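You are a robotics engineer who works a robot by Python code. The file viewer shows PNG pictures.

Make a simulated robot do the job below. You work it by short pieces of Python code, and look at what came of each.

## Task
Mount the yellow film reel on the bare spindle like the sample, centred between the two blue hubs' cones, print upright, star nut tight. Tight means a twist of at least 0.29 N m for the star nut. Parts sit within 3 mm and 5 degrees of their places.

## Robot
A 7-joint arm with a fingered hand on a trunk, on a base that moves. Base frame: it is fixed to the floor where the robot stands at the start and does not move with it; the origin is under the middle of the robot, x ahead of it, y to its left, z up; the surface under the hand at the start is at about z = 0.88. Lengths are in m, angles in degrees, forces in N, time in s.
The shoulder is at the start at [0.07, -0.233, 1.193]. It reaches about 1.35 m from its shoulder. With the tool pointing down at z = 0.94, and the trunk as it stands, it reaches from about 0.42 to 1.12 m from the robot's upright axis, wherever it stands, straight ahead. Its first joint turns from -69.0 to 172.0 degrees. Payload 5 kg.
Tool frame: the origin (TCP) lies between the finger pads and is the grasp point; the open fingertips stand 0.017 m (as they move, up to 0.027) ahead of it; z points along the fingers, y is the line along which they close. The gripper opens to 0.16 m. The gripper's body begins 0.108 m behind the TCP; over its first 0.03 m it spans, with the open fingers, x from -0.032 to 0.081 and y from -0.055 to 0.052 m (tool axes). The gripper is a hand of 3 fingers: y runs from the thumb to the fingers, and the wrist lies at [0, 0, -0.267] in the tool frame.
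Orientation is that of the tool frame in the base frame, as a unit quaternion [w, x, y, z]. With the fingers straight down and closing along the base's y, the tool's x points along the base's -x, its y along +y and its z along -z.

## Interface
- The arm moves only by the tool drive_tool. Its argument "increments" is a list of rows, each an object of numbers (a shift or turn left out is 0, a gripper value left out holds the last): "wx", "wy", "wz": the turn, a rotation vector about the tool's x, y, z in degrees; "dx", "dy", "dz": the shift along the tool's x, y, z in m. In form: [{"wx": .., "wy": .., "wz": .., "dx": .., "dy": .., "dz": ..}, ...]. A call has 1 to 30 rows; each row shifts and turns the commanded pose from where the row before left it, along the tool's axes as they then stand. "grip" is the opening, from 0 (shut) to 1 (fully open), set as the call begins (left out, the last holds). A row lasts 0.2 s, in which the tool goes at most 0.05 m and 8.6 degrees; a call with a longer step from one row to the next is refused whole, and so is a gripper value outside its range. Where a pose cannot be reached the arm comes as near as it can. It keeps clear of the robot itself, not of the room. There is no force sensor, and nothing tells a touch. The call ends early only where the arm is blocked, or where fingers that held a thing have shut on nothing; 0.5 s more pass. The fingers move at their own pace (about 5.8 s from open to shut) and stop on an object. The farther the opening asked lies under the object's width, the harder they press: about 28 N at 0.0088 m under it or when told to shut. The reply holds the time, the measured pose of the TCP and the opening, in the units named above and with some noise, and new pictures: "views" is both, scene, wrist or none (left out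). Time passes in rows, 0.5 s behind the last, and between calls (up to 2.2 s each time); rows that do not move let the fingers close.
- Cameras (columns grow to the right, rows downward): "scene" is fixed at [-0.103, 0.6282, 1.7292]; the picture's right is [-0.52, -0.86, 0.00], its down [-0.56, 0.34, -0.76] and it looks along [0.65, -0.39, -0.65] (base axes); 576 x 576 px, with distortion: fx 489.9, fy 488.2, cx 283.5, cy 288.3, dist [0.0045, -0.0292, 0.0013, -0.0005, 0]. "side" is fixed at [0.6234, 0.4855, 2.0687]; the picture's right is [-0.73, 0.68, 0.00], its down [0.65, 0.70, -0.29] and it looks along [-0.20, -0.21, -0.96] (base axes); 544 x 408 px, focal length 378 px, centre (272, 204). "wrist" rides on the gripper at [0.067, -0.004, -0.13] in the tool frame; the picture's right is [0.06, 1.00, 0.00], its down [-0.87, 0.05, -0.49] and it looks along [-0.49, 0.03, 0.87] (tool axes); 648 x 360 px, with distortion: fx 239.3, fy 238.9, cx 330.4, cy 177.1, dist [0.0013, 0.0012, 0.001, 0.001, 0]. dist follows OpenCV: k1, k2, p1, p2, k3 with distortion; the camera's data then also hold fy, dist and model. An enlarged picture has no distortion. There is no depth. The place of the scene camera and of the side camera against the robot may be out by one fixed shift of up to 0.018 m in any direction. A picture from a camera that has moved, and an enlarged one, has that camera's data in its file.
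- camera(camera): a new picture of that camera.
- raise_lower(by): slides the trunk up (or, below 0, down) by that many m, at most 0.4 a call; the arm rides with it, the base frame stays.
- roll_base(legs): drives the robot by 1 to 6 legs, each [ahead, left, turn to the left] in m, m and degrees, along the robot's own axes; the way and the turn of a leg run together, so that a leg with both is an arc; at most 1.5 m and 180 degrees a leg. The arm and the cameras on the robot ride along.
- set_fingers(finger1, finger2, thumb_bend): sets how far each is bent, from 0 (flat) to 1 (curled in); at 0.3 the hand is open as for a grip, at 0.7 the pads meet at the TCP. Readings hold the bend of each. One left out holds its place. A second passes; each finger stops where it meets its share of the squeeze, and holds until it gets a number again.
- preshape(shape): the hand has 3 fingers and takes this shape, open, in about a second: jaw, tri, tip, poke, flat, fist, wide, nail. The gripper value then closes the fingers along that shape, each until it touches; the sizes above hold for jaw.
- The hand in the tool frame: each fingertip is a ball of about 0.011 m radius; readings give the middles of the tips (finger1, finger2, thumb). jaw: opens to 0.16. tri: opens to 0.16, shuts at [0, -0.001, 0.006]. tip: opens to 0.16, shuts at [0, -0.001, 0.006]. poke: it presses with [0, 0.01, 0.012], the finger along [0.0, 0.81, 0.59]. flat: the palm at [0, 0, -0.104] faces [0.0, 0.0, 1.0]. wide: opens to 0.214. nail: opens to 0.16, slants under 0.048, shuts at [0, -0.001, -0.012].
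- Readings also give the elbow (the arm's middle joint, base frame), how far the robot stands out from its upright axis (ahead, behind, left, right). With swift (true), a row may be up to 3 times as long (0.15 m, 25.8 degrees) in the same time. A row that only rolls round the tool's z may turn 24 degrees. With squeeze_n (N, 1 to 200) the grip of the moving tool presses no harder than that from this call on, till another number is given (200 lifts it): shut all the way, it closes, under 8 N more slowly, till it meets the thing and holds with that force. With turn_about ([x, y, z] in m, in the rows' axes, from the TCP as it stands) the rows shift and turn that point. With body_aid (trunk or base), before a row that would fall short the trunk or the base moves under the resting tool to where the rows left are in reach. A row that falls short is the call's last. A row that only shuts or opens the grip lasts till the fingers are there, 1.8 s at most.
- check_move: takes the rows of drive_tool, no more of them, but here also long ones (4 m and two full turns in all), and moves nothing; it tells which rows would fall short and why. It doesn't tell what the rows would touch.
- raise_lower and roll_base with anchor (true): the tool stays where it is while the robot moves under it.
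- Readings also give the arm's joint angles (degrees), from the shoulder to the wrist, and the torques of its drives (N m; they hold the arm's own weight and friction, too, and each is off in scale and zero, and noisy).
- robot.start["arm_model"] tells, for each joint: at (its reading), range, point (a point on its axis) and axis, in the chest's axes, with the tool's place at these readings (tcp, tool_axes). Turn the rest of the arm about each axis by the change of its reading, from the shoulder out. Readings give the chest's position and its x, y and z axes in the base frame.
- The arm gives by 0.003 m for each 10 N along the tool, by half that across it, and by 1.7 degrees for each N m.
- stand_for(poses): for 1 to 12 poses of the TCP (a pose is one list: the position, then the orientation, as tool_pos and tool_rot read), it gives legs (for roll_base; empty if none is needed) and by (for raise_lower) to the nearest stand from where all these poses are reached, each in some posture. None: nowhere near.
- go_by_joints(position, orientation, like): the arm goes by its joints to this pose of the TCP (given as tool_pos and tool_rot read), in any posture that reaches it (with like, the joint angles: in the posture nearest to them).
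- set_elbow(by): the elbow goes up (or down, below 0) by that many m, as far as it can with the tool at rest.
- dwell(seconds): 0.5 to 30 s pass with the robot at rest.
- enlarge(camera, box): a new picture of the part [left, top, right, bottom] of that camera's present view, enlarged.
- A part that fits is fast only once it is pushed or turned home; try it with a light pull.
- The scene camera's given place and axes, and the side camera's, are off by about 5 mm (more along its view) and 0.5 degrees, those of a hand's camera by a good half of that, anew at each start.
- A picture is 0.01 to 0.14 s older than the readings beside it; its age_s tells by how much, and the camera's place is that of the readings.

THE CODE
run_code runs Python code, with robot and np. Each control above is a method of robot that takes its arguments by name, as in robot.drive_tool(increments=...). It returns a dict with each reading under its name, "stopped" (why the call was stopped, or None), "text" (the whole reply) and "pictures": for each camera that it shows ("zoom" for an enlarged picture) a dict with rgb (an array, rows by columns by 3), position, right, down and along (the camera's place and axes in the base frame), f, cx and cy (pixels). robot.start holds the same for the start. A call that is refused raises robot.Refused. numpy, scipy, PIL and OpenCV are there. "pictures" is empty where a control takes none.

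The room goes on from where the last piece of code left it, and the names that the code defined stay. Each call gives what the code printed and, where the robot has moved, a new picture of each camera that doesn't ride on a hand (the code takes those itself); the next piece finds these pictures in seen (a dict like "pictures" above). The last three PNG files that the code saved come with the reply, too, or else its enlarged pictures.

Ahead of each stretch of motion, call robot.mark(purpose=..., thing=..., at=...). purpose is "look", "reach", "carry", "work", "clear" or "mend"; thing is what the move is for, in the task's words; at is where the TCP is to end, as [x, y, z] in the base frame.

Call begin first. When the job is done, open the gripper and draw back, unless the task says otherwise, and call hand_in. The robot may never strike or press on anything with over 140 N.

Request:
begin()

```text
The code runs in /workdir/runs/start0.
time_s: 0.0
tool_pos: [0.8004, 0.0226, 1.345]
tool_rot: [0.0, 0.0, 1.0, 0.0]
gripper_width: 0.16
shape: jaw
bend: [0.3, 0.3, 0.3]
fingertips: [[0.0154, 0.0902, 0.0075], [-0.0151, 0.0897, 0.0069], [0.0005, -0.091, 0.0046]]
joint angles: [145.2, -0.3, -131.9, 67.8, -83.7, 64.8, 49.5]
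joint torques: [42.07, 9.0, 7.29, -17.66, 0.03, 0.17, 0.39]
elbow: [0.4102, -0.2022, 1.6417]
trunk travel left (down, up): [-0.583, 0.357]
robot x, y, heading: [0.0017, -0.0026, -0.0]
stands out: [0.864, 0.28, 0.28, 0.318]
chest position: [0.0054, -0.0006, 1.1928]
chest axes: [[1.0, 0.0, -0.0043], [0.0, 1.0, 0.0015], [0.0043, -0.0015, 1.0]]
at 0 s; pictures: scene, side
```

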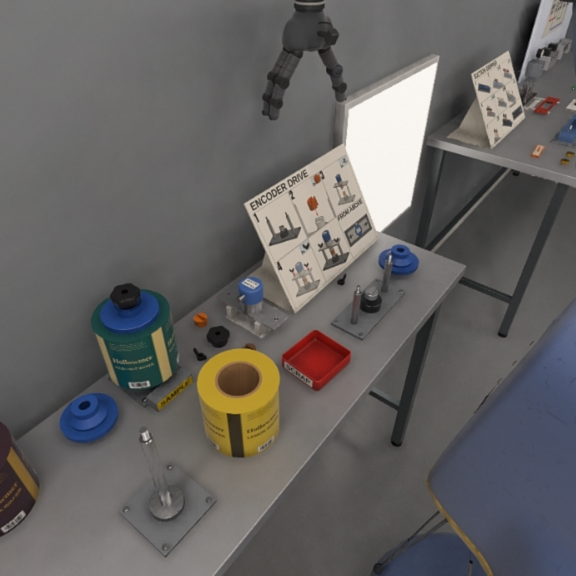

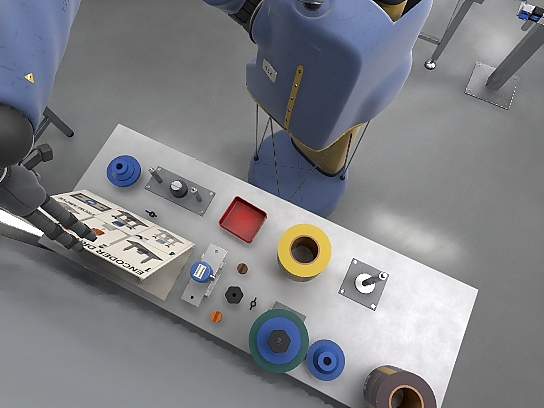

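```python
import numpy as np, cv2
from PIL import Image
s=robot.start
print(s.keys())
print(s['arm_model'])
for k,v in s['pictures'].items():
    print(k,{a:b for a,b in v.items() if a!='rgb'}, v['rgb'].shape)
Z={}
def zoom(cam,box,name):
    r=robot.enlarge(camera=cam,box=box)
    p=r['pictures']['zoom']
    Z[name]=p
    Image.fromarray(p['rgb']).save(name+'.png')
    print(name,p['rgb'].shape,{a:b for a,b in p.items() if a!='rgb'})
    return p
zoom('scene',[40,270,230,460],'z1')
zoom('scene',[160,290,330,470],'z2')
zoom('scene',[90,410,240,570],'z3');
```

```text
dict_keys(['stopped', 'text', 'time_s', 'tool_pos', 'tool_rot', 'gripper_width', 'shape', 'bend', 'fingertips', 'joint angles', 'joint torques', 'elbow', 'trunk travel left (down, up)', 'robot x, y, heading', 'stands out', 'chest position', 'chest axes', 'pictures', 'arm_model'])
{'at': [145.22, -0.33, -131.94, 67.76, -83.68, 64.75, 49.47], 'range': [[-66.0, 170.0], [-23.0, 147.0], [-147.0, 147.0], [2.0, 144.0], [-84.0, 84.0], [-115.0, 115.0], [-172.0, 172.0]], 'point': [[0.0648, -0.1435, 0.001], [0.0648, -0.2314, 0.0012], [0.1603, -0.2303, 0.14], [0.4038, -0.1995, 0.4494], [0.722, 0.0831, 0.4653], [0.7871, 0.0276, 0.4258], [0.7875, 0.0275, 0.3708]], 'axis': [[0.0, -1.0, 0.0015], [0.8238, -0.0008, -0.5668], [0.5668, 0.007, 0.8238], [-0.615, 0.6689, 0.4175], [0.3172, -0.2749, 0.9076], [0.6498, 0.7601, 0.0032], [0.0078, -0.0025, -1.0]], 'slides': [False, False, False, False, False, False, False], 'tcp': [0.7891, 0.0269, 0.159], 'tool_axes': [[-1.0, 0.0, -0.0078], [0.0001, 1.0, -0.0025], [0.0078, -0.0025, -1.0]]}
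scene {'position': array([-0.103 ,  0.6282,  1.7292]), 'right': array([-0.5161, -0.8565,  0.    ]), 'down': array([-0.5578,  0.3361, -0.7589]), 'along': array([ 0.65  , -0.3917, -0.6512]), 'f': 489.9, 'cx': 283.5, 'cy': 288.3, 'fy': 488.2, 'dist': array([ 0.0045, -0.0292,  0.0013, -0.0005,  0.    ]), 'model': 'radial', 'age_s': 0.034} (576, 576, 3)
wrist {'position': array([0.7358, 0.0189, 1.4732]), 'right': array([-6.270e-02,  9.981e-01,  9.000e-04]), 'down': array([0.8695, 0.0543, 0.4909]), 'along': array([ 0.4899,  0.0315, -0.8712]), 'f': 239.3, 'cx': 330.4, 'cy': 177.1, 'fy': 238.9, 'dist': array([0.0013, 0.0012, 0.001 , 0.001 , 0.    ]), 'model': 'radial', 'age_s': 0.038} (360, 648, 3)
side {'position': array([0.6234, 0.4855, 2.0687]), 'right': array([-0.7305,  0.6829,  0.    ]), 'down': array([ 0.6528,  0.6983, -0.2937]), 'along': array([-0.2006, -0.2146, -0.9559]), 'f': 378.4, 'cx': 272.0, 'cy': 204.0, 'age_s': 0.035} (408, 544, 3)
z1 (576, 576, 3) {'position': array([-0.103 ,  0.6282,  1.7292]), 'right': array([-0.5161, -0.8565,  0.    ]), 'down': array([-0.5578,  0.3361, -0.7589]), 'along': array([ 0.65  , -0.3917, -0.6512]), 'f': 1479.1, 'cx': 736.4, 'cy': 55.8, 'age_s': 0.034}
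z2 (576, 576, 3) {'position': array([-0.103 ,  0.6282,  1.7292]), 'right': array([-0.5161, -0.8565,  0.    ]), 'down': array([-0.5578,  0.3361, -0.7589]), 'along': array([ 0.65  , -0.3917, -0.6512]), 'f': 1563.9, 'cx': 410.6, 'cy': -5.5, 'age_s': 0.034}
z3 (576, 576, 3) {'position': array([-0.103 ,  0.6282,  1.7292]), 'right': array([-0.5161, -0.8565,  0.    ]), 'down': array([-0.5578,  0.3361, -0.7589]), 'along': array([ 0.65  , -0.3917, -0.6512]), 'f': 1749.0, 'cx': 711.7, 'cy': -435.3, 'age_s': 0.034}
at 0 s; pictures: z1.png, z2.png, z3.png
```

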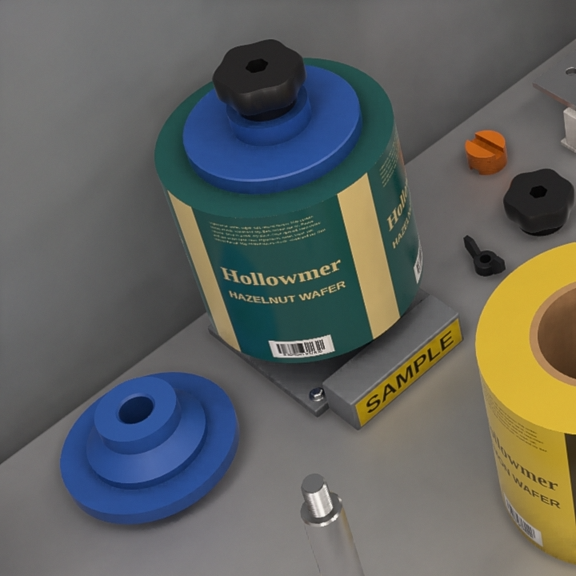

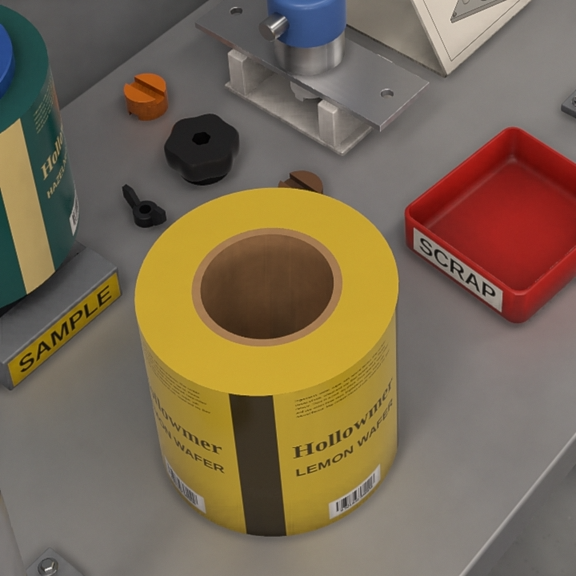

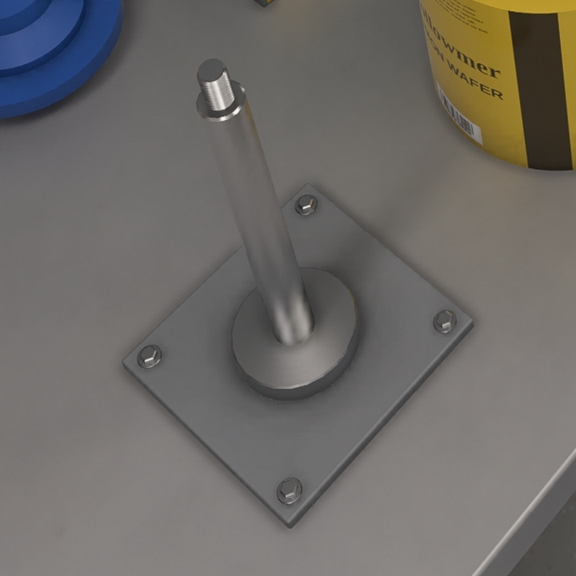

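```python
zoom('scene',[355,220,445,310],'z4')
zoom('side',[230,285,360,395],'z5')
zoom('side',[90,135,180,215],'z6');
```

```text
z4 (576, 576, 3) {'position': array([-0.103 ,  0.6282,  1.7292]), 'right': array([-0.5161, -0.8565,  0.    ]), 'down': array([-0.5578,  0.3361, -0.7589]), 'along': array([ 0.65  , -0.3917, -0.6512]), 'f': 3119.2, 'cx': -454.5, 'cy': 437.3, 'age_s': 0.034}
z5 (408, 544, 3) {'position': array([0.6234, 0.4855, 2.0687]), 'right': array([-0.7305,  0.6829,  0.    ]), 'down': array([ 0.6528,  0.6983, -0.2937]), 'along': array([-0.2006, -0.2146, -0.9559]), 'f': 1403.6, 'cx': 186.7, 'cy': -300.4, 'age_s': 0.035}
z6 (408, 544, 3) {'position': array([0.6234, 0.4855, 2.0687]), 'right': array([-0.7305,  0.6829,  0.    ]), 'down': array([ 0.6528,  0.6983, -0.2937]), 'along': array([-0.2006, -0.2146, -0.9559]), 'f': 1930.0, 'cx': 970.7, 'cy': 351.9, 'age_s': 0.035}
at 0 s; pictures: z4.png, z5.png, z6.png
```

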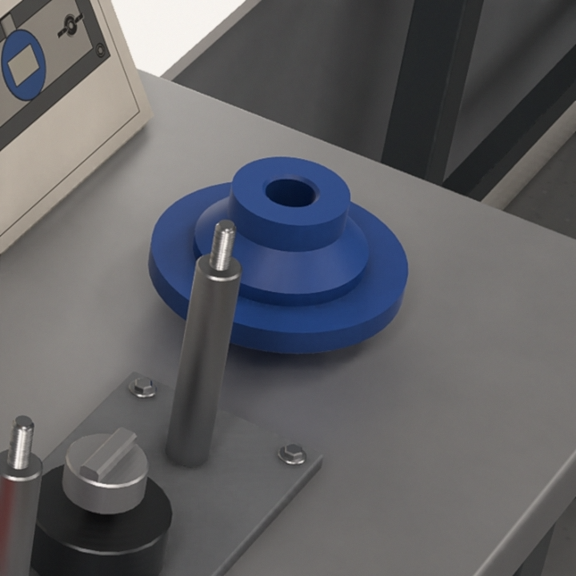

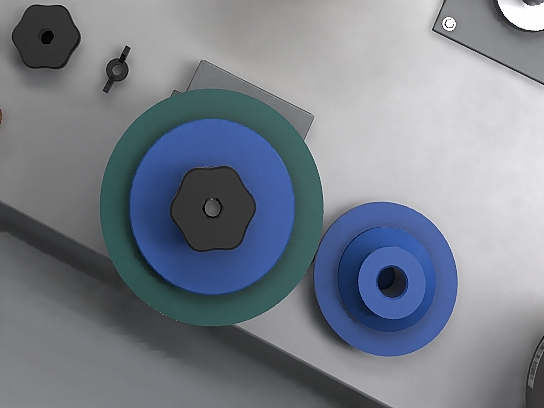

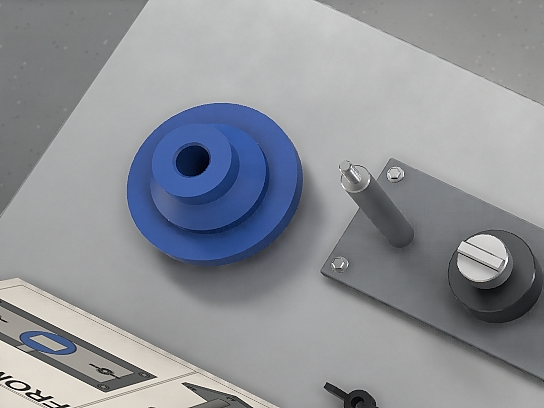

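```python
zoom('scene',[45,375,135,465],'a1')
zoom('scene',[82,268,178,364],'a2')
zoom('scene',[180,300,260,380],'a3');
```

```text
a1 (576, 576, 3) {'position': array([-0.103 ,  0.6282,  1.7292]), 'right': array([-0.5161, -0.8565,  0.    ]), 'down': array([-0.5578,  0.3361, -0.7589]), 'along': array([ 0.65  , -0.3917, -0.6512]), 'f': 3119.2, 'cx': 1519.8, 'cy': -552.7, 'age_s': 0.034}
a2 (576, 576, 3) {'position': array([-0.103 ,  0.6282,  1.7292]), 'right': array([-0.5161, -0.8565,  0.    ]), 'down': array([-0.5578,  0.3361, -0.7589]), 'along': array([ 0.65  , -0.3917, -0.6512]), 'f': 2927.6, 'cx': 1204.7, 'cy': 122.5, 'age_s': 0.034}
a3 (576, 576, 3) {'position': array([-0.103 ,  0.6282,  1.7292]), 'right': array([-0.5161, -0.8565,  0.    ]), 'down': array([-0.5578,  0.3361, -0.7589]), 'along': array([ 0.65  , -0.3917, -0.6512]), 'f': 3514.3, 'cx': 743.3, 'cy': -83.9, 'age_s': 0.034}
at 0 s; pictures: a1.png, a2.png, a3.png
```

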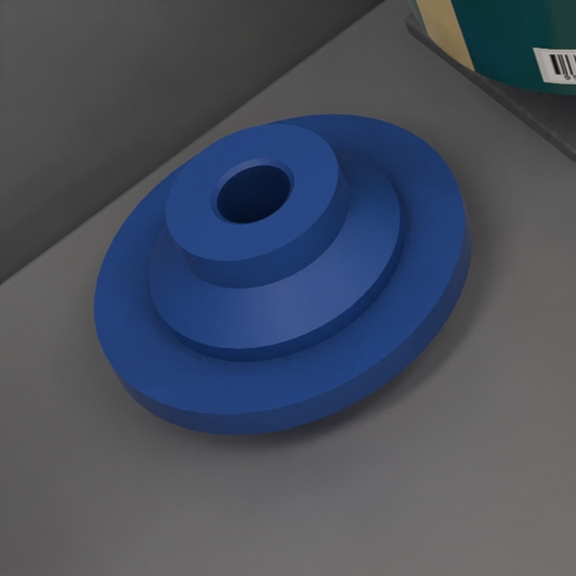

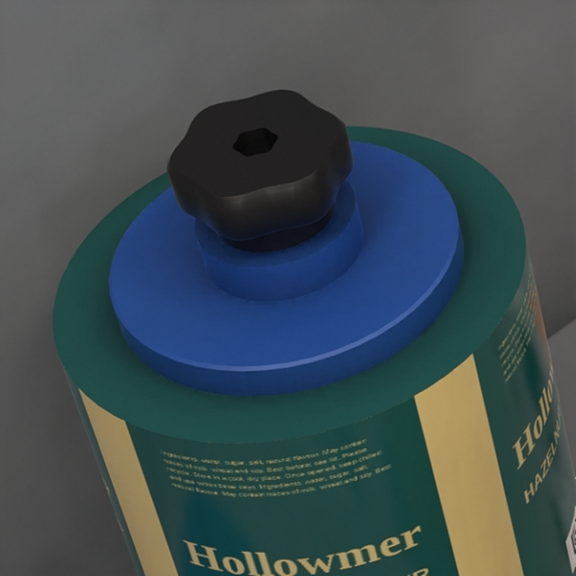

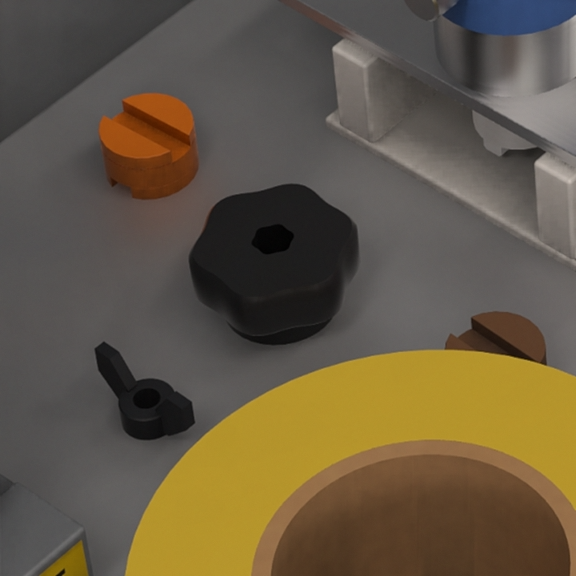

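```python
zoom('side',[325,245,415,320],'b1')
zoom('side',[260,213,350,288],'b2')
Image.fromarray(s['pictures']['wrist']['rgb']).save('w0.png')
```

```text
b1 (408, 544, 3) {'position': array([0.6234, 0.4855, 2.0687]), 'right': array([-0.7305,  0.6829,  0.    ]), 'down': array([ 0.6528,  0.6983, -0.2937]), 'along': array([-0.2006, -0.2146, -0.9559]), 'f': 2058.6, 'cx': -261.1, 'cy': -223.0, 'age_s': 0.035}
b2 (408, 544, 3) {'position': array([0.6234, 0.4855, 2.0687]), 'right': array([-0.7305,  0.6829,  0.    ]), 'down': array([ 0.6528,  0.6983, -0.2937]), 'along': array([-0.2006, -0.2146, -0.9559]), 'f': 2058.6, 'cx': 92.5, 'cy': -49.0, 'age_s': 0.035}
at 0 s; pictures: b1.png, b2.png, w0.png
```

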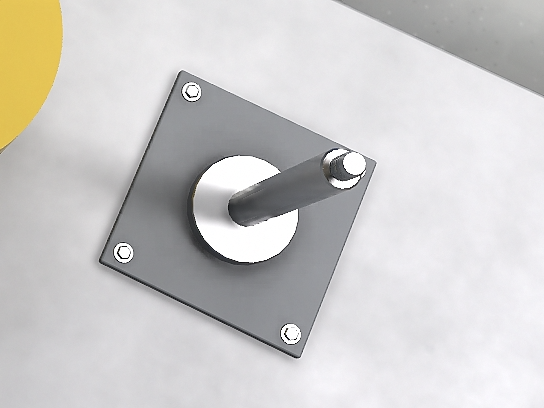

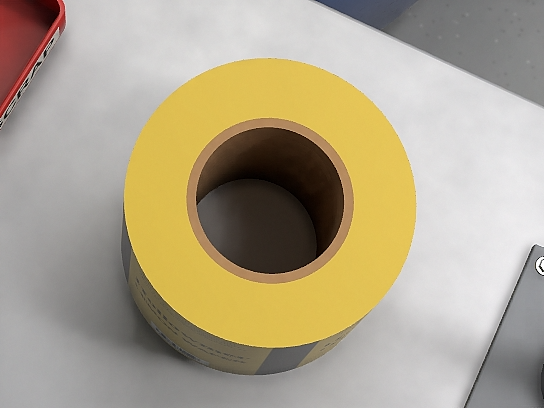

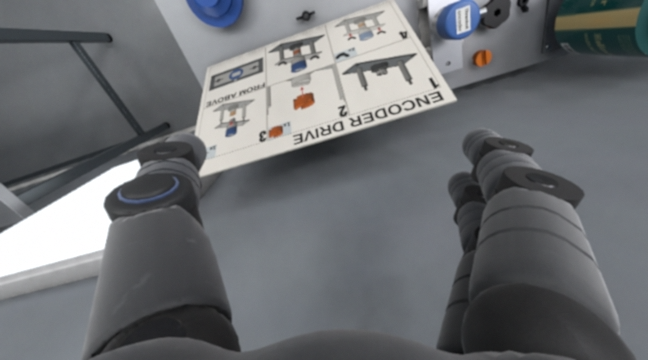

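```python
from scipy.spatial.transform import Rotation as Rot
from scipy.optimize import least_squares
def ray(p,u,v):
    fx=p['f']; fy=p.get('fy',fx)
    x=(u-p['cx'])/fx; y=(v-p['cy'])/fy
    if 'dist' in p and p['dist'] is not None:
        K=np.array([[fx,0,p['cx']],[0,fy,p['cy']],[0,0,1.]])
        x,y=cv2.undistortPoints(np.array([[[u,v]]],float),K,np.array(p['dist'],float))[0,0]
    d=np.array(p['right'])*x+np.array(p['down'])*y+np.array(p['along'])
    return np.array(p['position'],float),d/np.linalg.norm(d)
def proj(p,X):
    X=np.atleast_2d(X)-np.array(p['position'])
    x=X@np.array(p['right']); y=X@np.array(p['down']); z=X@np.array(p['along'])
    x=x/z;y=y/z
    fx=p['f']; fy=p.get('fy',fx)
    if 'dist' in p and p['dist'] is not None:
        k1,k2,p1,p2,k3=p['dist']; r2=x*x+y*y
        g=1+k1*r2+k2*r2**2+k3*r2**3
        x,y=x*g+2*p1*x*y+p2*(r2+2*x*x), y*g+p1*(r2+2*y*y)+2*p2*x*y
    return np.stack([x*fx+p['cx'],y*fy+p['cy']],1)
def tri(*obs):
    A=np.zeros((3,3));b=np.zeros(3);R=[]
    for p,u,v in obs:
        if isinstance(p,str):p=Z[p]
        o,d=ray(p,u,v);M=np.eye(3)-np.outer(d,d);A+=M;b+=M@o;R.append((o,M))
    X=np.linalg.solve(A,b)
    return X.round(4),[round(float(np.linalg.norm(M@(X-o))),4) for o,M in R]
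def onz(p,u,v,z):
    if isinstance(p,str):p=Z[p]
    o,d=ray(p,u,v);return o+d*(z-o[2])/d[2]
print('hub1 top',tri(('a1',255,192),('z5',392,282)))
print('hub2 top',tri(('z4',291,191),('z6',192,159)))
print('sample nut top',tri(('a2',255,141),('z5',213,208)))
print('nut top',tri(('a3',273,239),('z5',46,37)))
print('spindle top',tri(('z3',211,70),('b1',354,163)))
print('reel top',tri(('z2',267,286),('b2',270,200)))
print('bolts',tri(('z3',307,204),('b1',123,252)),tri(('z3',445,320),('b1',191,91)),tri(('z3',149,355),('b1',291,333)))
print('plate corners',tri(('z3',307,184),('b1',99,262)),tri(('z3',473,319),('b1',179,70)),tri(('z3',123,362),('b1',300,358)))
print('post top',tri(('z4',225,225),('z6',345,165)))
print('bolts2',tri(('z4',143,384),('z6',340,264)),tri(('z4',292,452),('z6',394,173)))
```

```text
hub1 top (array([0.5848, 0.6653, 0.9417]), [0.0032, 0.0032])
hub2 top (array([ 0.6576, -0.1988,  0.941 ]), [0.0026, 0.0026])
sample nut top (array([0.6426, 0.5283, 1.1287]), [0.0025, 0.0025])
nut top (array([0.6559, 0.3521, 0.9105]), [0.0035, 0.0035])
spindle top (array([0.3443, 0.5961, 1.1183]), [0.0026, 0.0026])
reel top (array([0.4275, 0.4074, 1.0212]), [0.0029, 0.0029])
bolts (array([0.4084, 0.5675, 0.8905]), [0.0032, 0.0032]) (array([0.3151, 0.5319, 0.8913]), [0.003, 0.003]) (array([0.3727, 0.6612, 0.8918]), [0.0029, 0.0029])
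plate corners (array([0.4215, 0.5627, 0.8864]), [0.0028, 0.0028]) (array([0.3104, 0.5192, 0.8874]), [0.0028, 0.0028]) (array([0.3781, 0.6737, 0.888 ]), [0.0035, 0.0035])
post top (array([ 0.5915, -0.0943,  1.0056]), [0.0024, 0.0024])
bolts2 (array([ 0.6326, -0.1044,  0.8918]), [0.0034, 0.0034]) (array([ 0.568 , -0.1306,  0.8906]), [0.0028, 0.0028])
at 0 s; pictures: none, as the robot has not moved
```

```python
from scipy.ndimage import map_coordinates, gaussian_filter
def circ(c,r,n=120,a0=0,a1=360,ax=None):
    t=np.radians(np.linspace(a0,a1,n))
    if ax is None: e1=np.array([1.,0,0]);e2=np.array([0,1.,0])
    else:
        ax=np.array(ax)/np.linalg.norm(ax); e1=np.array([1.,0,0])-ax*ax[0]
        if np.linalg.norm(e1)<.2: e1=np.array([0,1.,0])-ax*ax[1]
        e1/=np.linalg.norm(e1); e2=np.cross(ax,e1)
    return np.array(c)+r*(np.outer(np.cos(t),e1)+np.outer(np.sin(t),e2))
def overlay(p,curves,name,scale=2,gain=1.0):
    if isinstance(p,str):p=Z[p]
    im=cv2.resize(np.clip(p['rgb']*float(gain),0,255).astype(np.uint8),None,fx=scale,fy=scale,interpolation=cv2.INTER_CUBIC)
    for C in curves:
        uv=(proj(p,C)+0.5)*scale-0.5
        for q in uv:
            if np.all(np.abs(q)<1e4): cv2.circle(im,(int(round(q[0])),int(round(q[1]))),1,(255,0,0),-1)
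    Image.fromarray(im).save(name+'.png')
def fitc(p,pts,z):
    P=np.array([onz(p,u,v,z)[:2] for u,v in pts])
    r=least_squares(lambda q:np.linalg.norm(P-q[:2],axis=1)-q[2],[*P.mean(0),0.03])
    return r.x.round(4),np.abs(r.fun).max().round(4)
def fit_zr(p,pts,xy):
    def f(q):
        P=np.array([onz(p,u,v,q[0])[:2] for u,v in pts]);return np.linalg.norm(P-xy,axis=1)-q[1]
    r=least_squares(f,[0.92,0.03]);return r.x.round(4),np.abs(r.fun).max().round(4)
def show(n,gain=1.8,scale=2):
    im=cv2.resize(np.clip(255*(Z[n]['rgb']/255.)**(1/gain),0,255).astype(np.uint8),None,fx=scale,fy=scale,interpolation=cv2.INTER_CUBIC)
    Image.fromarray(im).save('v_'+n+'.png')
show('a1');show('z4');show('a2')
```

```text
at 0 s; pictures: v_a1.png, v_z4.png, v_a2.png
```

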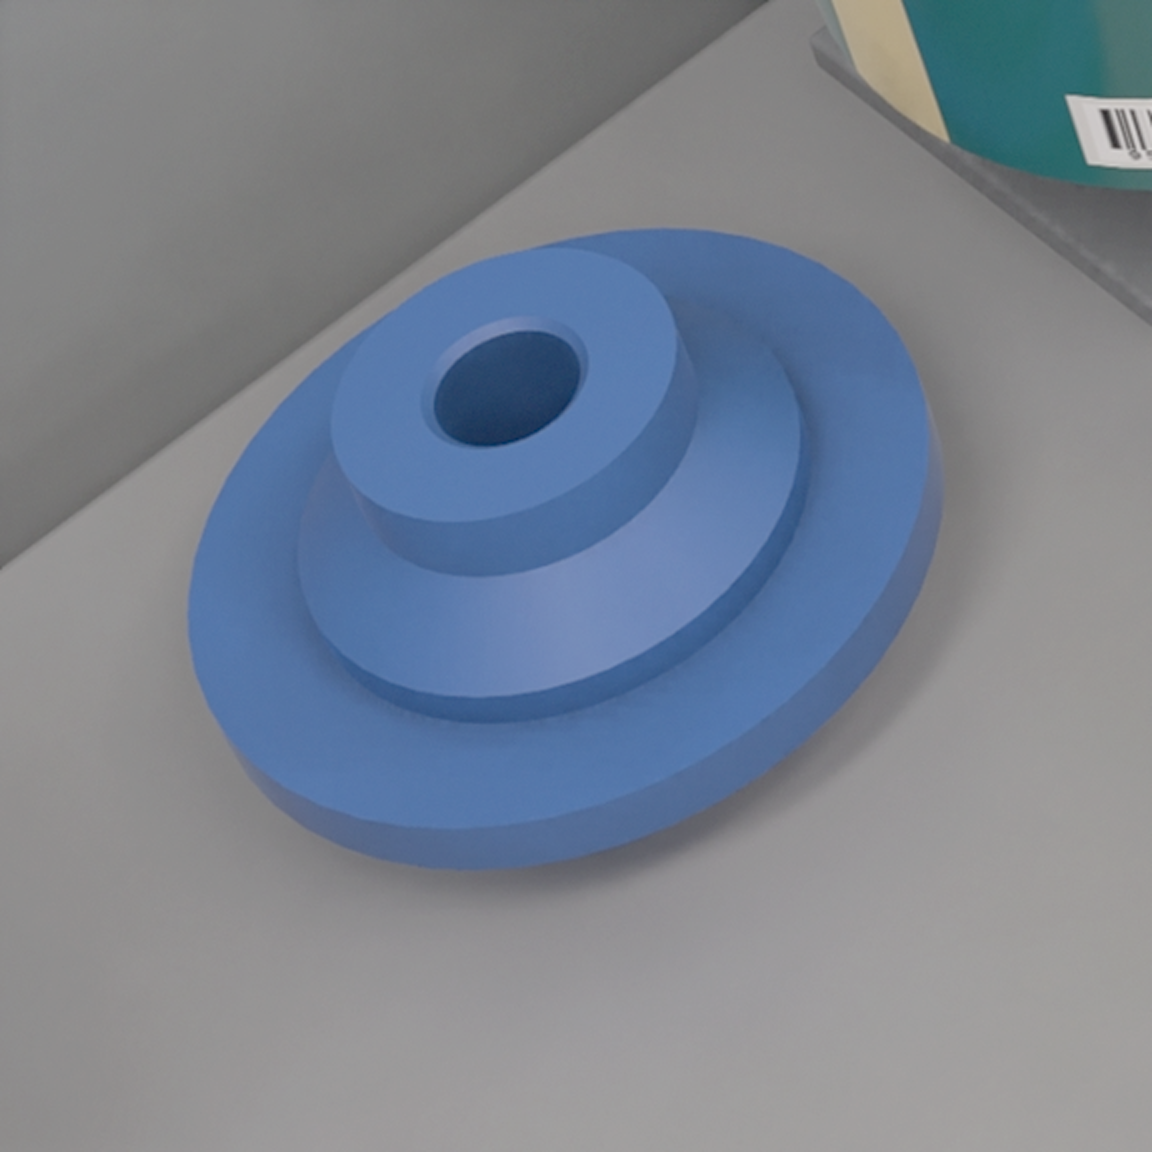

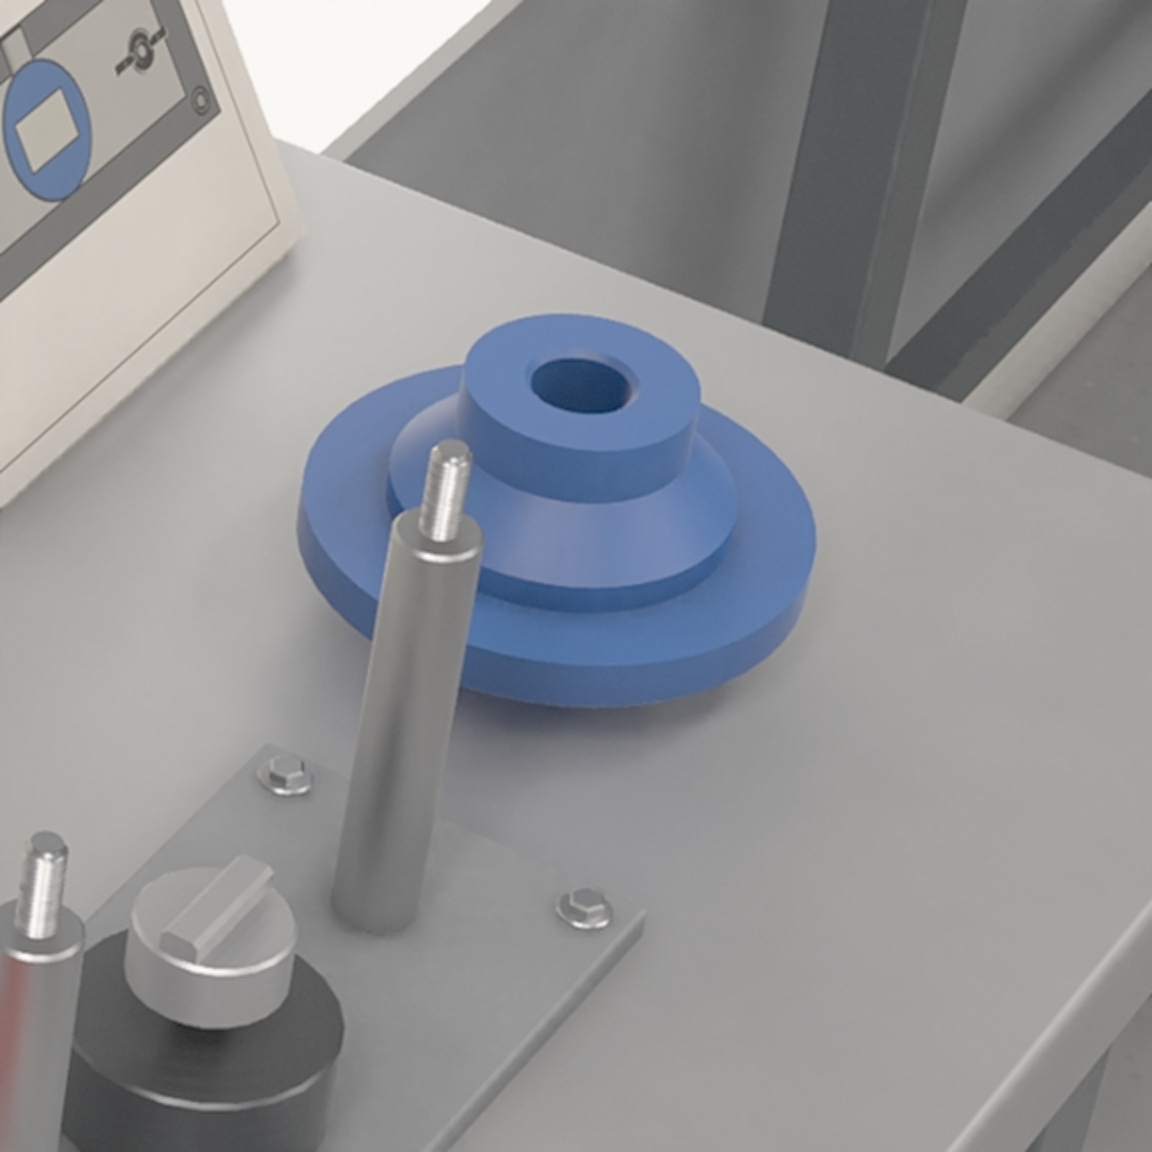

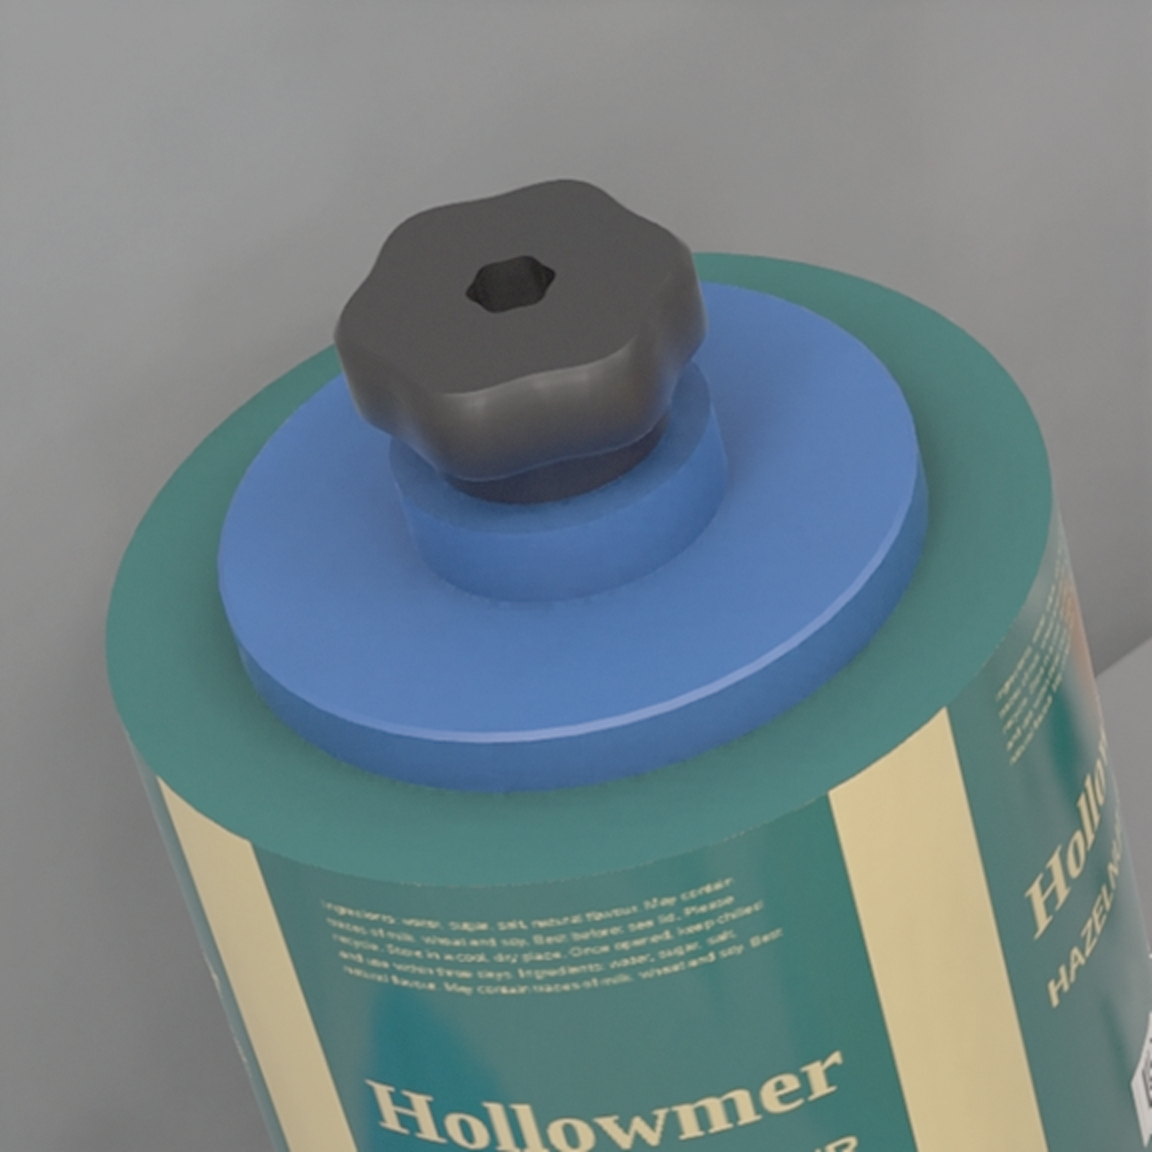

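```python
def h2(pts,sc=2): return [((u+.5)/sc-.5,(v+.5)/sc-.5) for u,v in pts]
c,e=fitc('a1',h2([(331,420),(370,495),(450,521),(560,495),(640,435),(678,345),(650,280),(570,248),(470,263),(375,325)]),0.9417);print('nose top',c,e)
xy=c[:2]
print('hole chamfer',fitc('a1',h2([(421,400),(480,448),(560,418),(588,360),(530,315),(455,340)]),0.9417))
print('hole',fit_zr('a1',h2([(433,405),(460,355),(530,331),(575,352),(580,375)]),xy))
print('nose bottom',fit_zr('a1',h2([(385,540),(430,568),(480,576),(570,557),(650,500),(690,440)]),xy))
print('cone bottom',fit_zr('a1',h2([(299,550),(320,630),(390,682),(480,697),(600,673),(700,615),(775,525),(800,430),(775,355)]),xy))
print('cyl bottom',fit_zr('a1',h2([(400,706),(490,722),(600,702),(700,648),(775,565)]),xy))
print('flange top',fit_zr('a1',h2([(188,610),(215,715),(310,800),(450,828),(600,800),(750,725),(870,600),(928,440),(890,320),(780,245),(660,228),(250,440)]),xy))
print('flange bot',fit_zr('a1',h2([(270,800),(360,852),(470,869),(600,850),(750,785),(870,670),(935,550)]),xy))
# sample
c=onz('a2',255,141.5,1.1287);print(c);xy=c[:2]
print('S boss top',fit_zr('a2',h2([(391,470),(430,515),(510,534),(600,516),(680,465),(711,405)]),xy))
print('S boss bot',fit_zr('a2',h2([(420,555),(470,592),(540,602),(620,585),(700,530),(727,475)]),xy))
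print('S flange top outer',fit_zr('a2',h2([(219,570),(260,670),(370,728),(490,742),(620,725),(750,675),(860,585),(918,470),(880,360),(780,295)]),xy))
print('S flange bot',fit_zr('a2',h2([(260,700),(370,772),(500,792),(620,778),(750,730),(860,650),(925,530)]),xy))
print('S reel top',fit_zr('a2',h2([(106,630),(158,775),(250,841),(450,885),(650,862),(829,790),(946,705),(1051,490),(990,350),(850,270),(720,252),(200,450)]),xy))
print('S nut boss bot',fit_zr('a2',h2([(460,490),(530,503),(600,487),(660,440)]),xy))
print('S reel bottom',fit_zr('z1',[(240,352),(290,363),(340,356),(372,340),(398,320)],xy))
# yellow
print('Y top',fitc('z2',[(135,295),(165,365),(230,393),(275,395),(350,368),(398,285),(365,220),(270,188),(180,215)],1.0212))
c,e=fitc('b2',[(124,205),(270,58),(416,205),(270,348),(167,100),(373,305)],1.0212);print(c,e)
print('core in',fitc('b2',[(196,200),(270,127),(344,200),(270,274)],1.0212),'core out',fitc('b2',[(187,200),(270,118),(353,200),(270,283)],1.0212))
c,e=fitc('z2',[(135,295),(165,365),(230,393),(275,395),(350,368),(398,285),(365,220),(270,188),(180,215)],1.0212)
print('Y bottom',fit_zr('z2',[(200,517),(246,534),(287,535),(340,518),(380,484)],c[:2]))
show('z3',1.2);show('a3',2.2);show('z1',1.8)
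```

```text
nose top [0.585  0.6626 0.0251] 0.0003
hole chamfer (array([0.5851, 0.6627, 0.0122]), np.float64(0.0002))
hole (array([0.9403, 0.0106]), np.float64(0.0003))
nose bottom (array([0.9272, 0.0246]), np.float64(0.0003))
cone bottom (array([0.9144, 0.0372]), np.float64(0.0003))
cyl bottom (array([0.9077, 0.0371]), np.float64(0.0004))
flange top (array([0.9078, 0.0548]), np.float64(0.0007))
flange bot (array([0.8965, 0.0551]), np.float64(0.0005))
[0.6418077  0.52599349 1.1287    ]
S boss top (array([1.0988, 0.025 ]), np.float64(0.0003))
S boss bot (array([1.0837, 0.0248]), np.float64(0.0004))
S flange top outer (array([1.0827, 0.055 ]), np.float64(0.0005))
S flange bot (array([0.934 , 0.1183]), np.float64(0.0352))
S reel top (array([1.0714, 0.0745]), np.float64(0.0011))
S nut boss bot (array([1.0993, 0.0189]), np.float64(0.0001))
S reel bottom (array([0.9307, 0.0753]), np.float64(0.0006))
Y top (array([0.4279, 0.4048, 0.0749]), np.float64(0.0014))
[0.4284 0.4101 0.0746] 0.0008
core in (array([0.4282, 0.4101, 0.038 ]), np.float64(0.0)) core out (array([0.4282, 0.41  , 0.0427]), np.float64(0.0001))
Y bottom (array([0.8853, 0.0775]), np.float64(0.0005))
at 0 s; pictures: v_z3.png, v_a3.png, v_z1.png
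```

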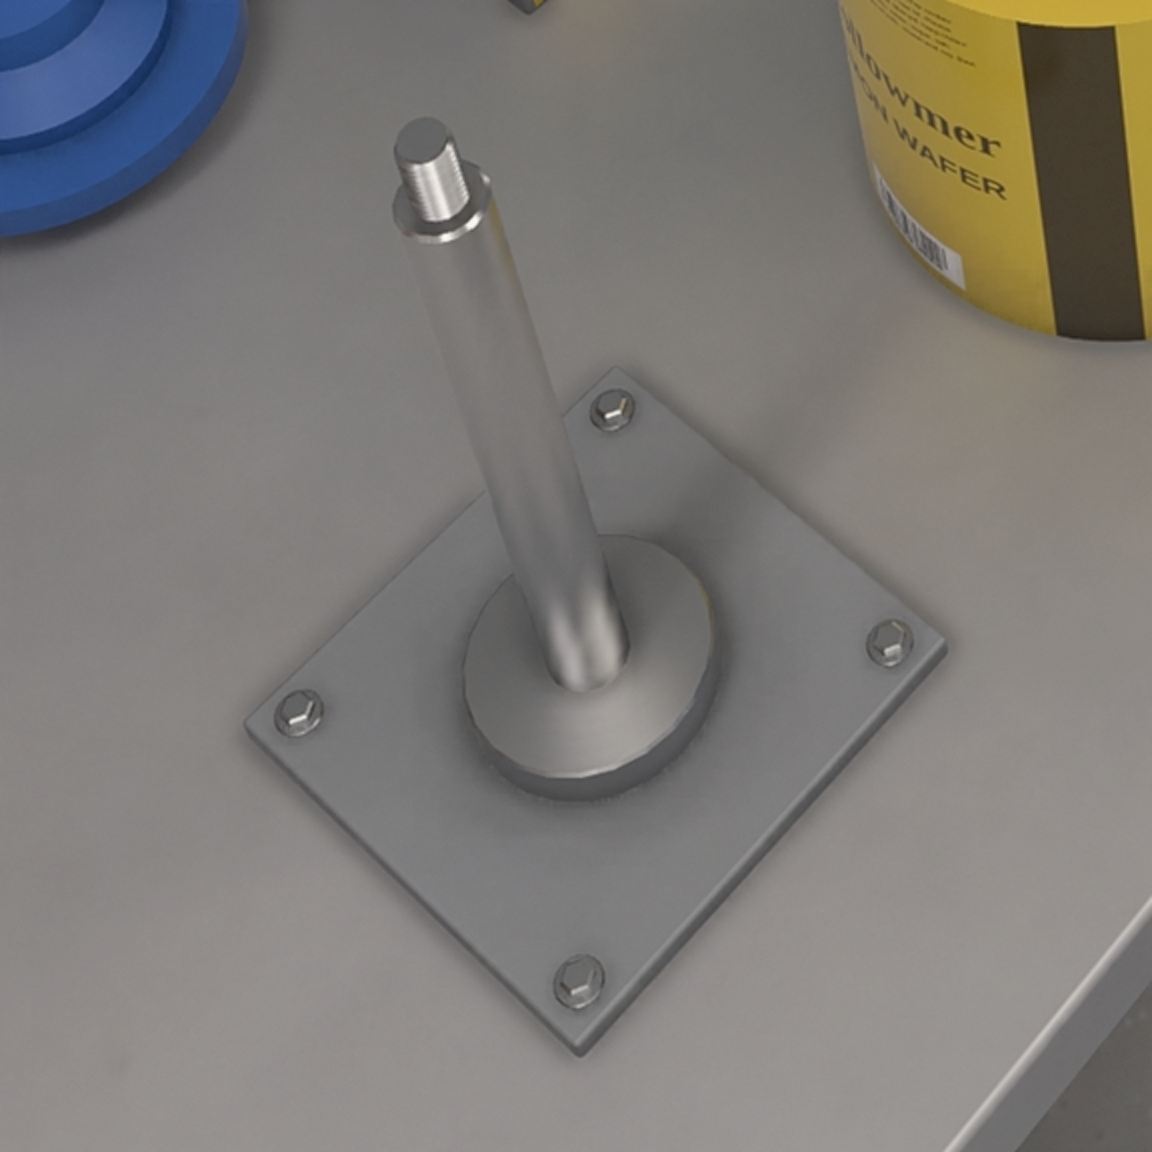

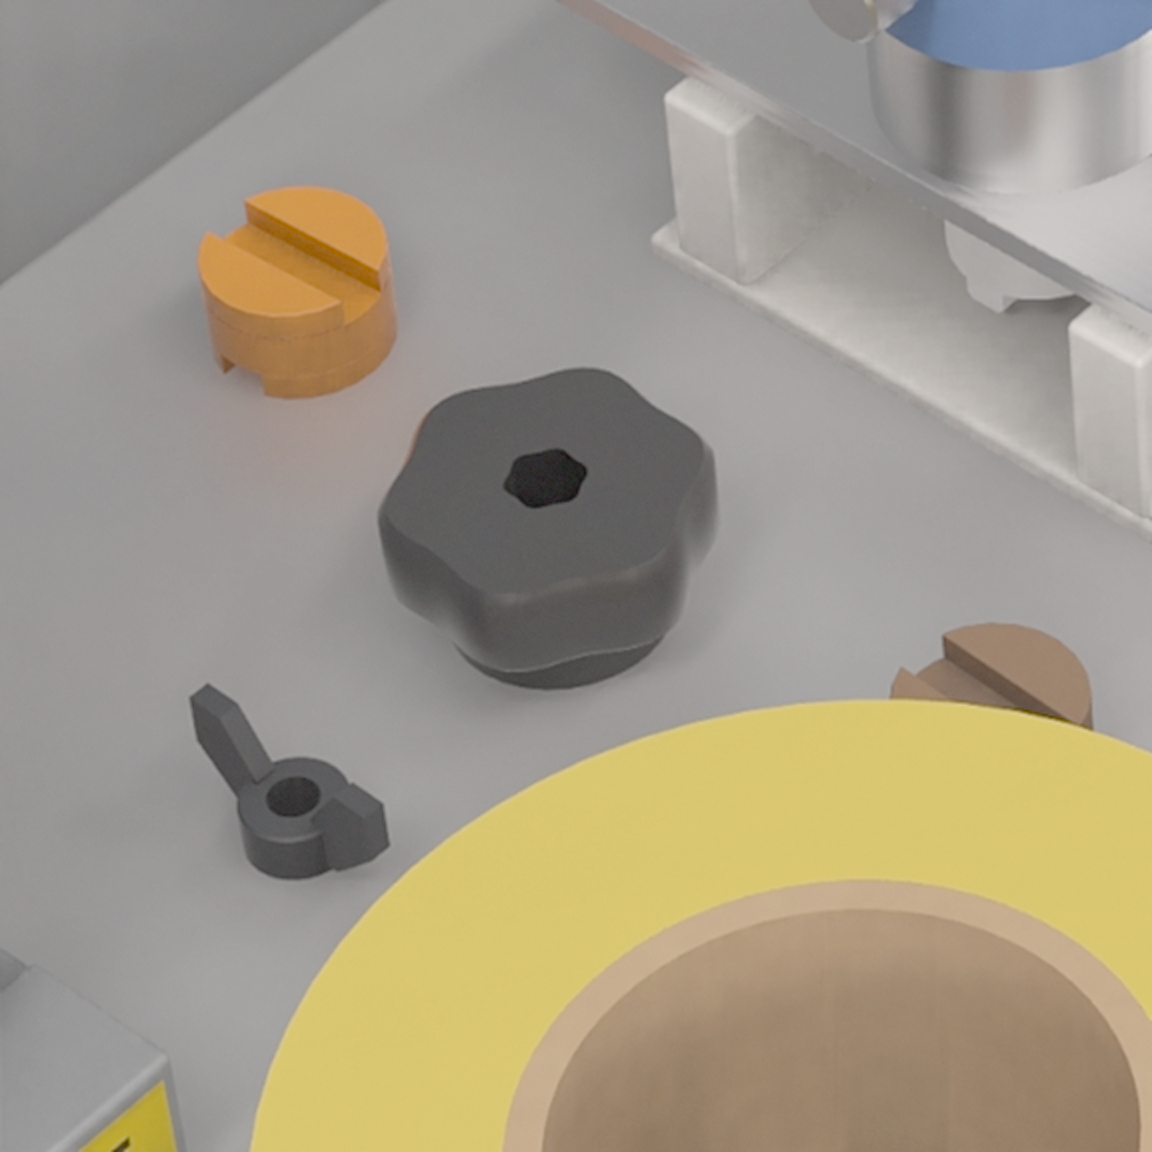

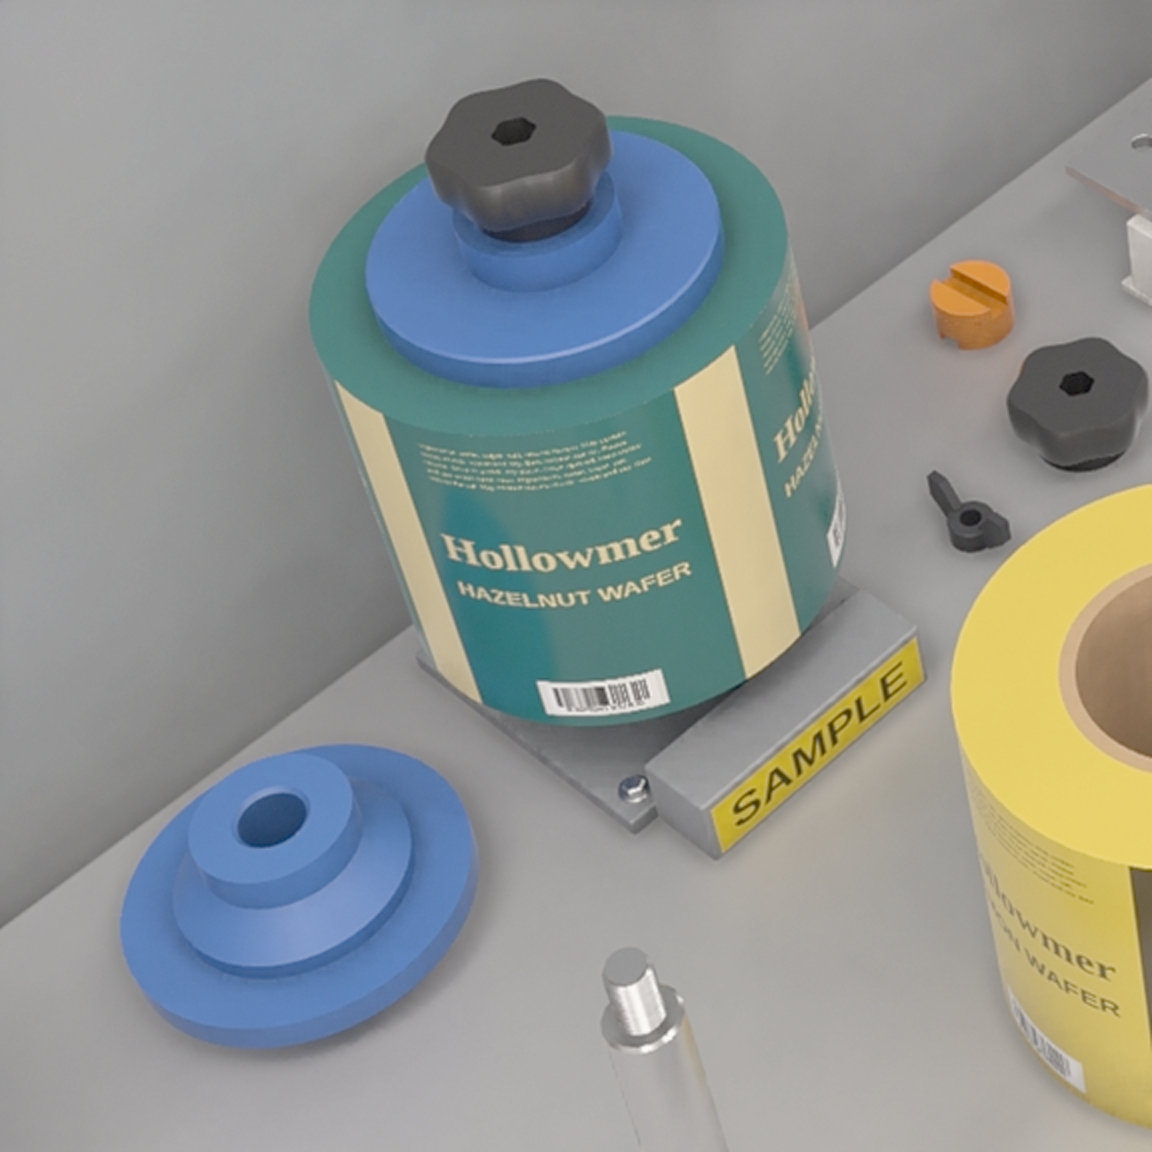

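```python
Z['scene']=s['pictures']['scene'];Z['side']=s['pictures']['side'];Z['w0']=s['pictures']['wrist']
print('FR corner',tri(('scene',466,266),('side',118,124)))
print('FL',onz('side',478,290,.881))
for uv in [(220,339),(330,403)]: print('back edge',onz('side',*uv,.881))
print('right edge',onz('z4',200,94,.881),onz('z4',570,237,.881),onz('z6',148,0,.881),onz('z6',0,215,.881))
print('sign top',tri(('scene',245,205),('side',141,283)),'bot',onz('scene',296,312,.881),onz('scene',379,240,.881))
print('brown',onz('side',406,400,1.021))
c,e=fitc('z3',h2([(396,145),(415,165),(440,160),(453,135),(435,117),(410,122)]),1.1183);print('stud top',c,e);xy=c[:2]
print('shoulder',fit_zr('z3',h2([(393,210),(402,235),(430,243),(465,234),(488,210),(490,182),(470,160)]),xy))
print('collar top',fitc('z3',h2([(464,680),(490,745),(570,777),(650,752),(705,685),(712,610),(680,558),(620,535),(490,600)]),0.903))
print('collar top',fit_zr('z3',h2([(464,680),(490,745),(570,777),(650,752),(705,685),(712,610),(680,558),(620,535),(490,600)]),xy))
zoom('scene',[240,0,370,130],'h1');zoom('side',[0,140,140,260],'h2');show('h1',1.8);show('h2',1.8)
```

```text
FR corner (array([ 0.5666, -0.3736,  0.8749]), [0.0036, 0.0036])
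FL [0.10086692 0.8523538  0.881     ]
back edge [0.77197111 0.41908153 0.881     ]
back edge [0.65627882 0.76073094 0.881     ]
right edge [ 0.79812835 -0.28086465  0.881     ] [ 0.62389626 -0.34971159  0.881     ] [ 0.61255919 -0.34770259  0.881     ] [ 0.77645955 -0.28625797  0.881     ]
sign top (array([0.7953, 0.1985, 1.1327]), [0.0062, 0.0062]) bot [0.648703   0.13848778 0.881     ] [ 0.78722177 -0.24351525  0.881     ]
brown [0.50884096 0.85325336 1.021     ]
stud top [0.3435 0.5932 0.0057] 0.0002
shoulder (array([1.0972, 0.01  ]), np.float64(0.0006))
collar top (array([0.3432, 0.5935, 0.0297]), np.float64(0.0003))
collar top (array([0.9023, 0.0298]), np.float64(0.0004))
h1 (576, 576, 3) {'position': array([-0.103 ,  0.6282,  1.7292]), 'right': array([-0.5161, -0.8565,  0.    ]), 'down': array([-0.5578,  0.3361, -0.7589]), 'along': array([ 0.65  , -0.3917, -0.6512]), 'f': 2140.6, 'cx': 193.2, 'cy': 1270.7, 'age_s': 0.034}
h2 (408, 544, 3) {'position': array([0.6234, 0.4855, 2.0687]), 'right': array([-0.7305,  0.6829,  0.    ]), 'down': array([ 0.6528,  0.6983, -0.2937]), 'along': array([-0.2006, -0.2146, -0.9559]), 'f': 1286.6, 'cx': 924.8, 'cy': 217.6, 'age_s': 0.035}
at 0 s; pictures: h2.png, v_h1.png, v_h2.png
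```

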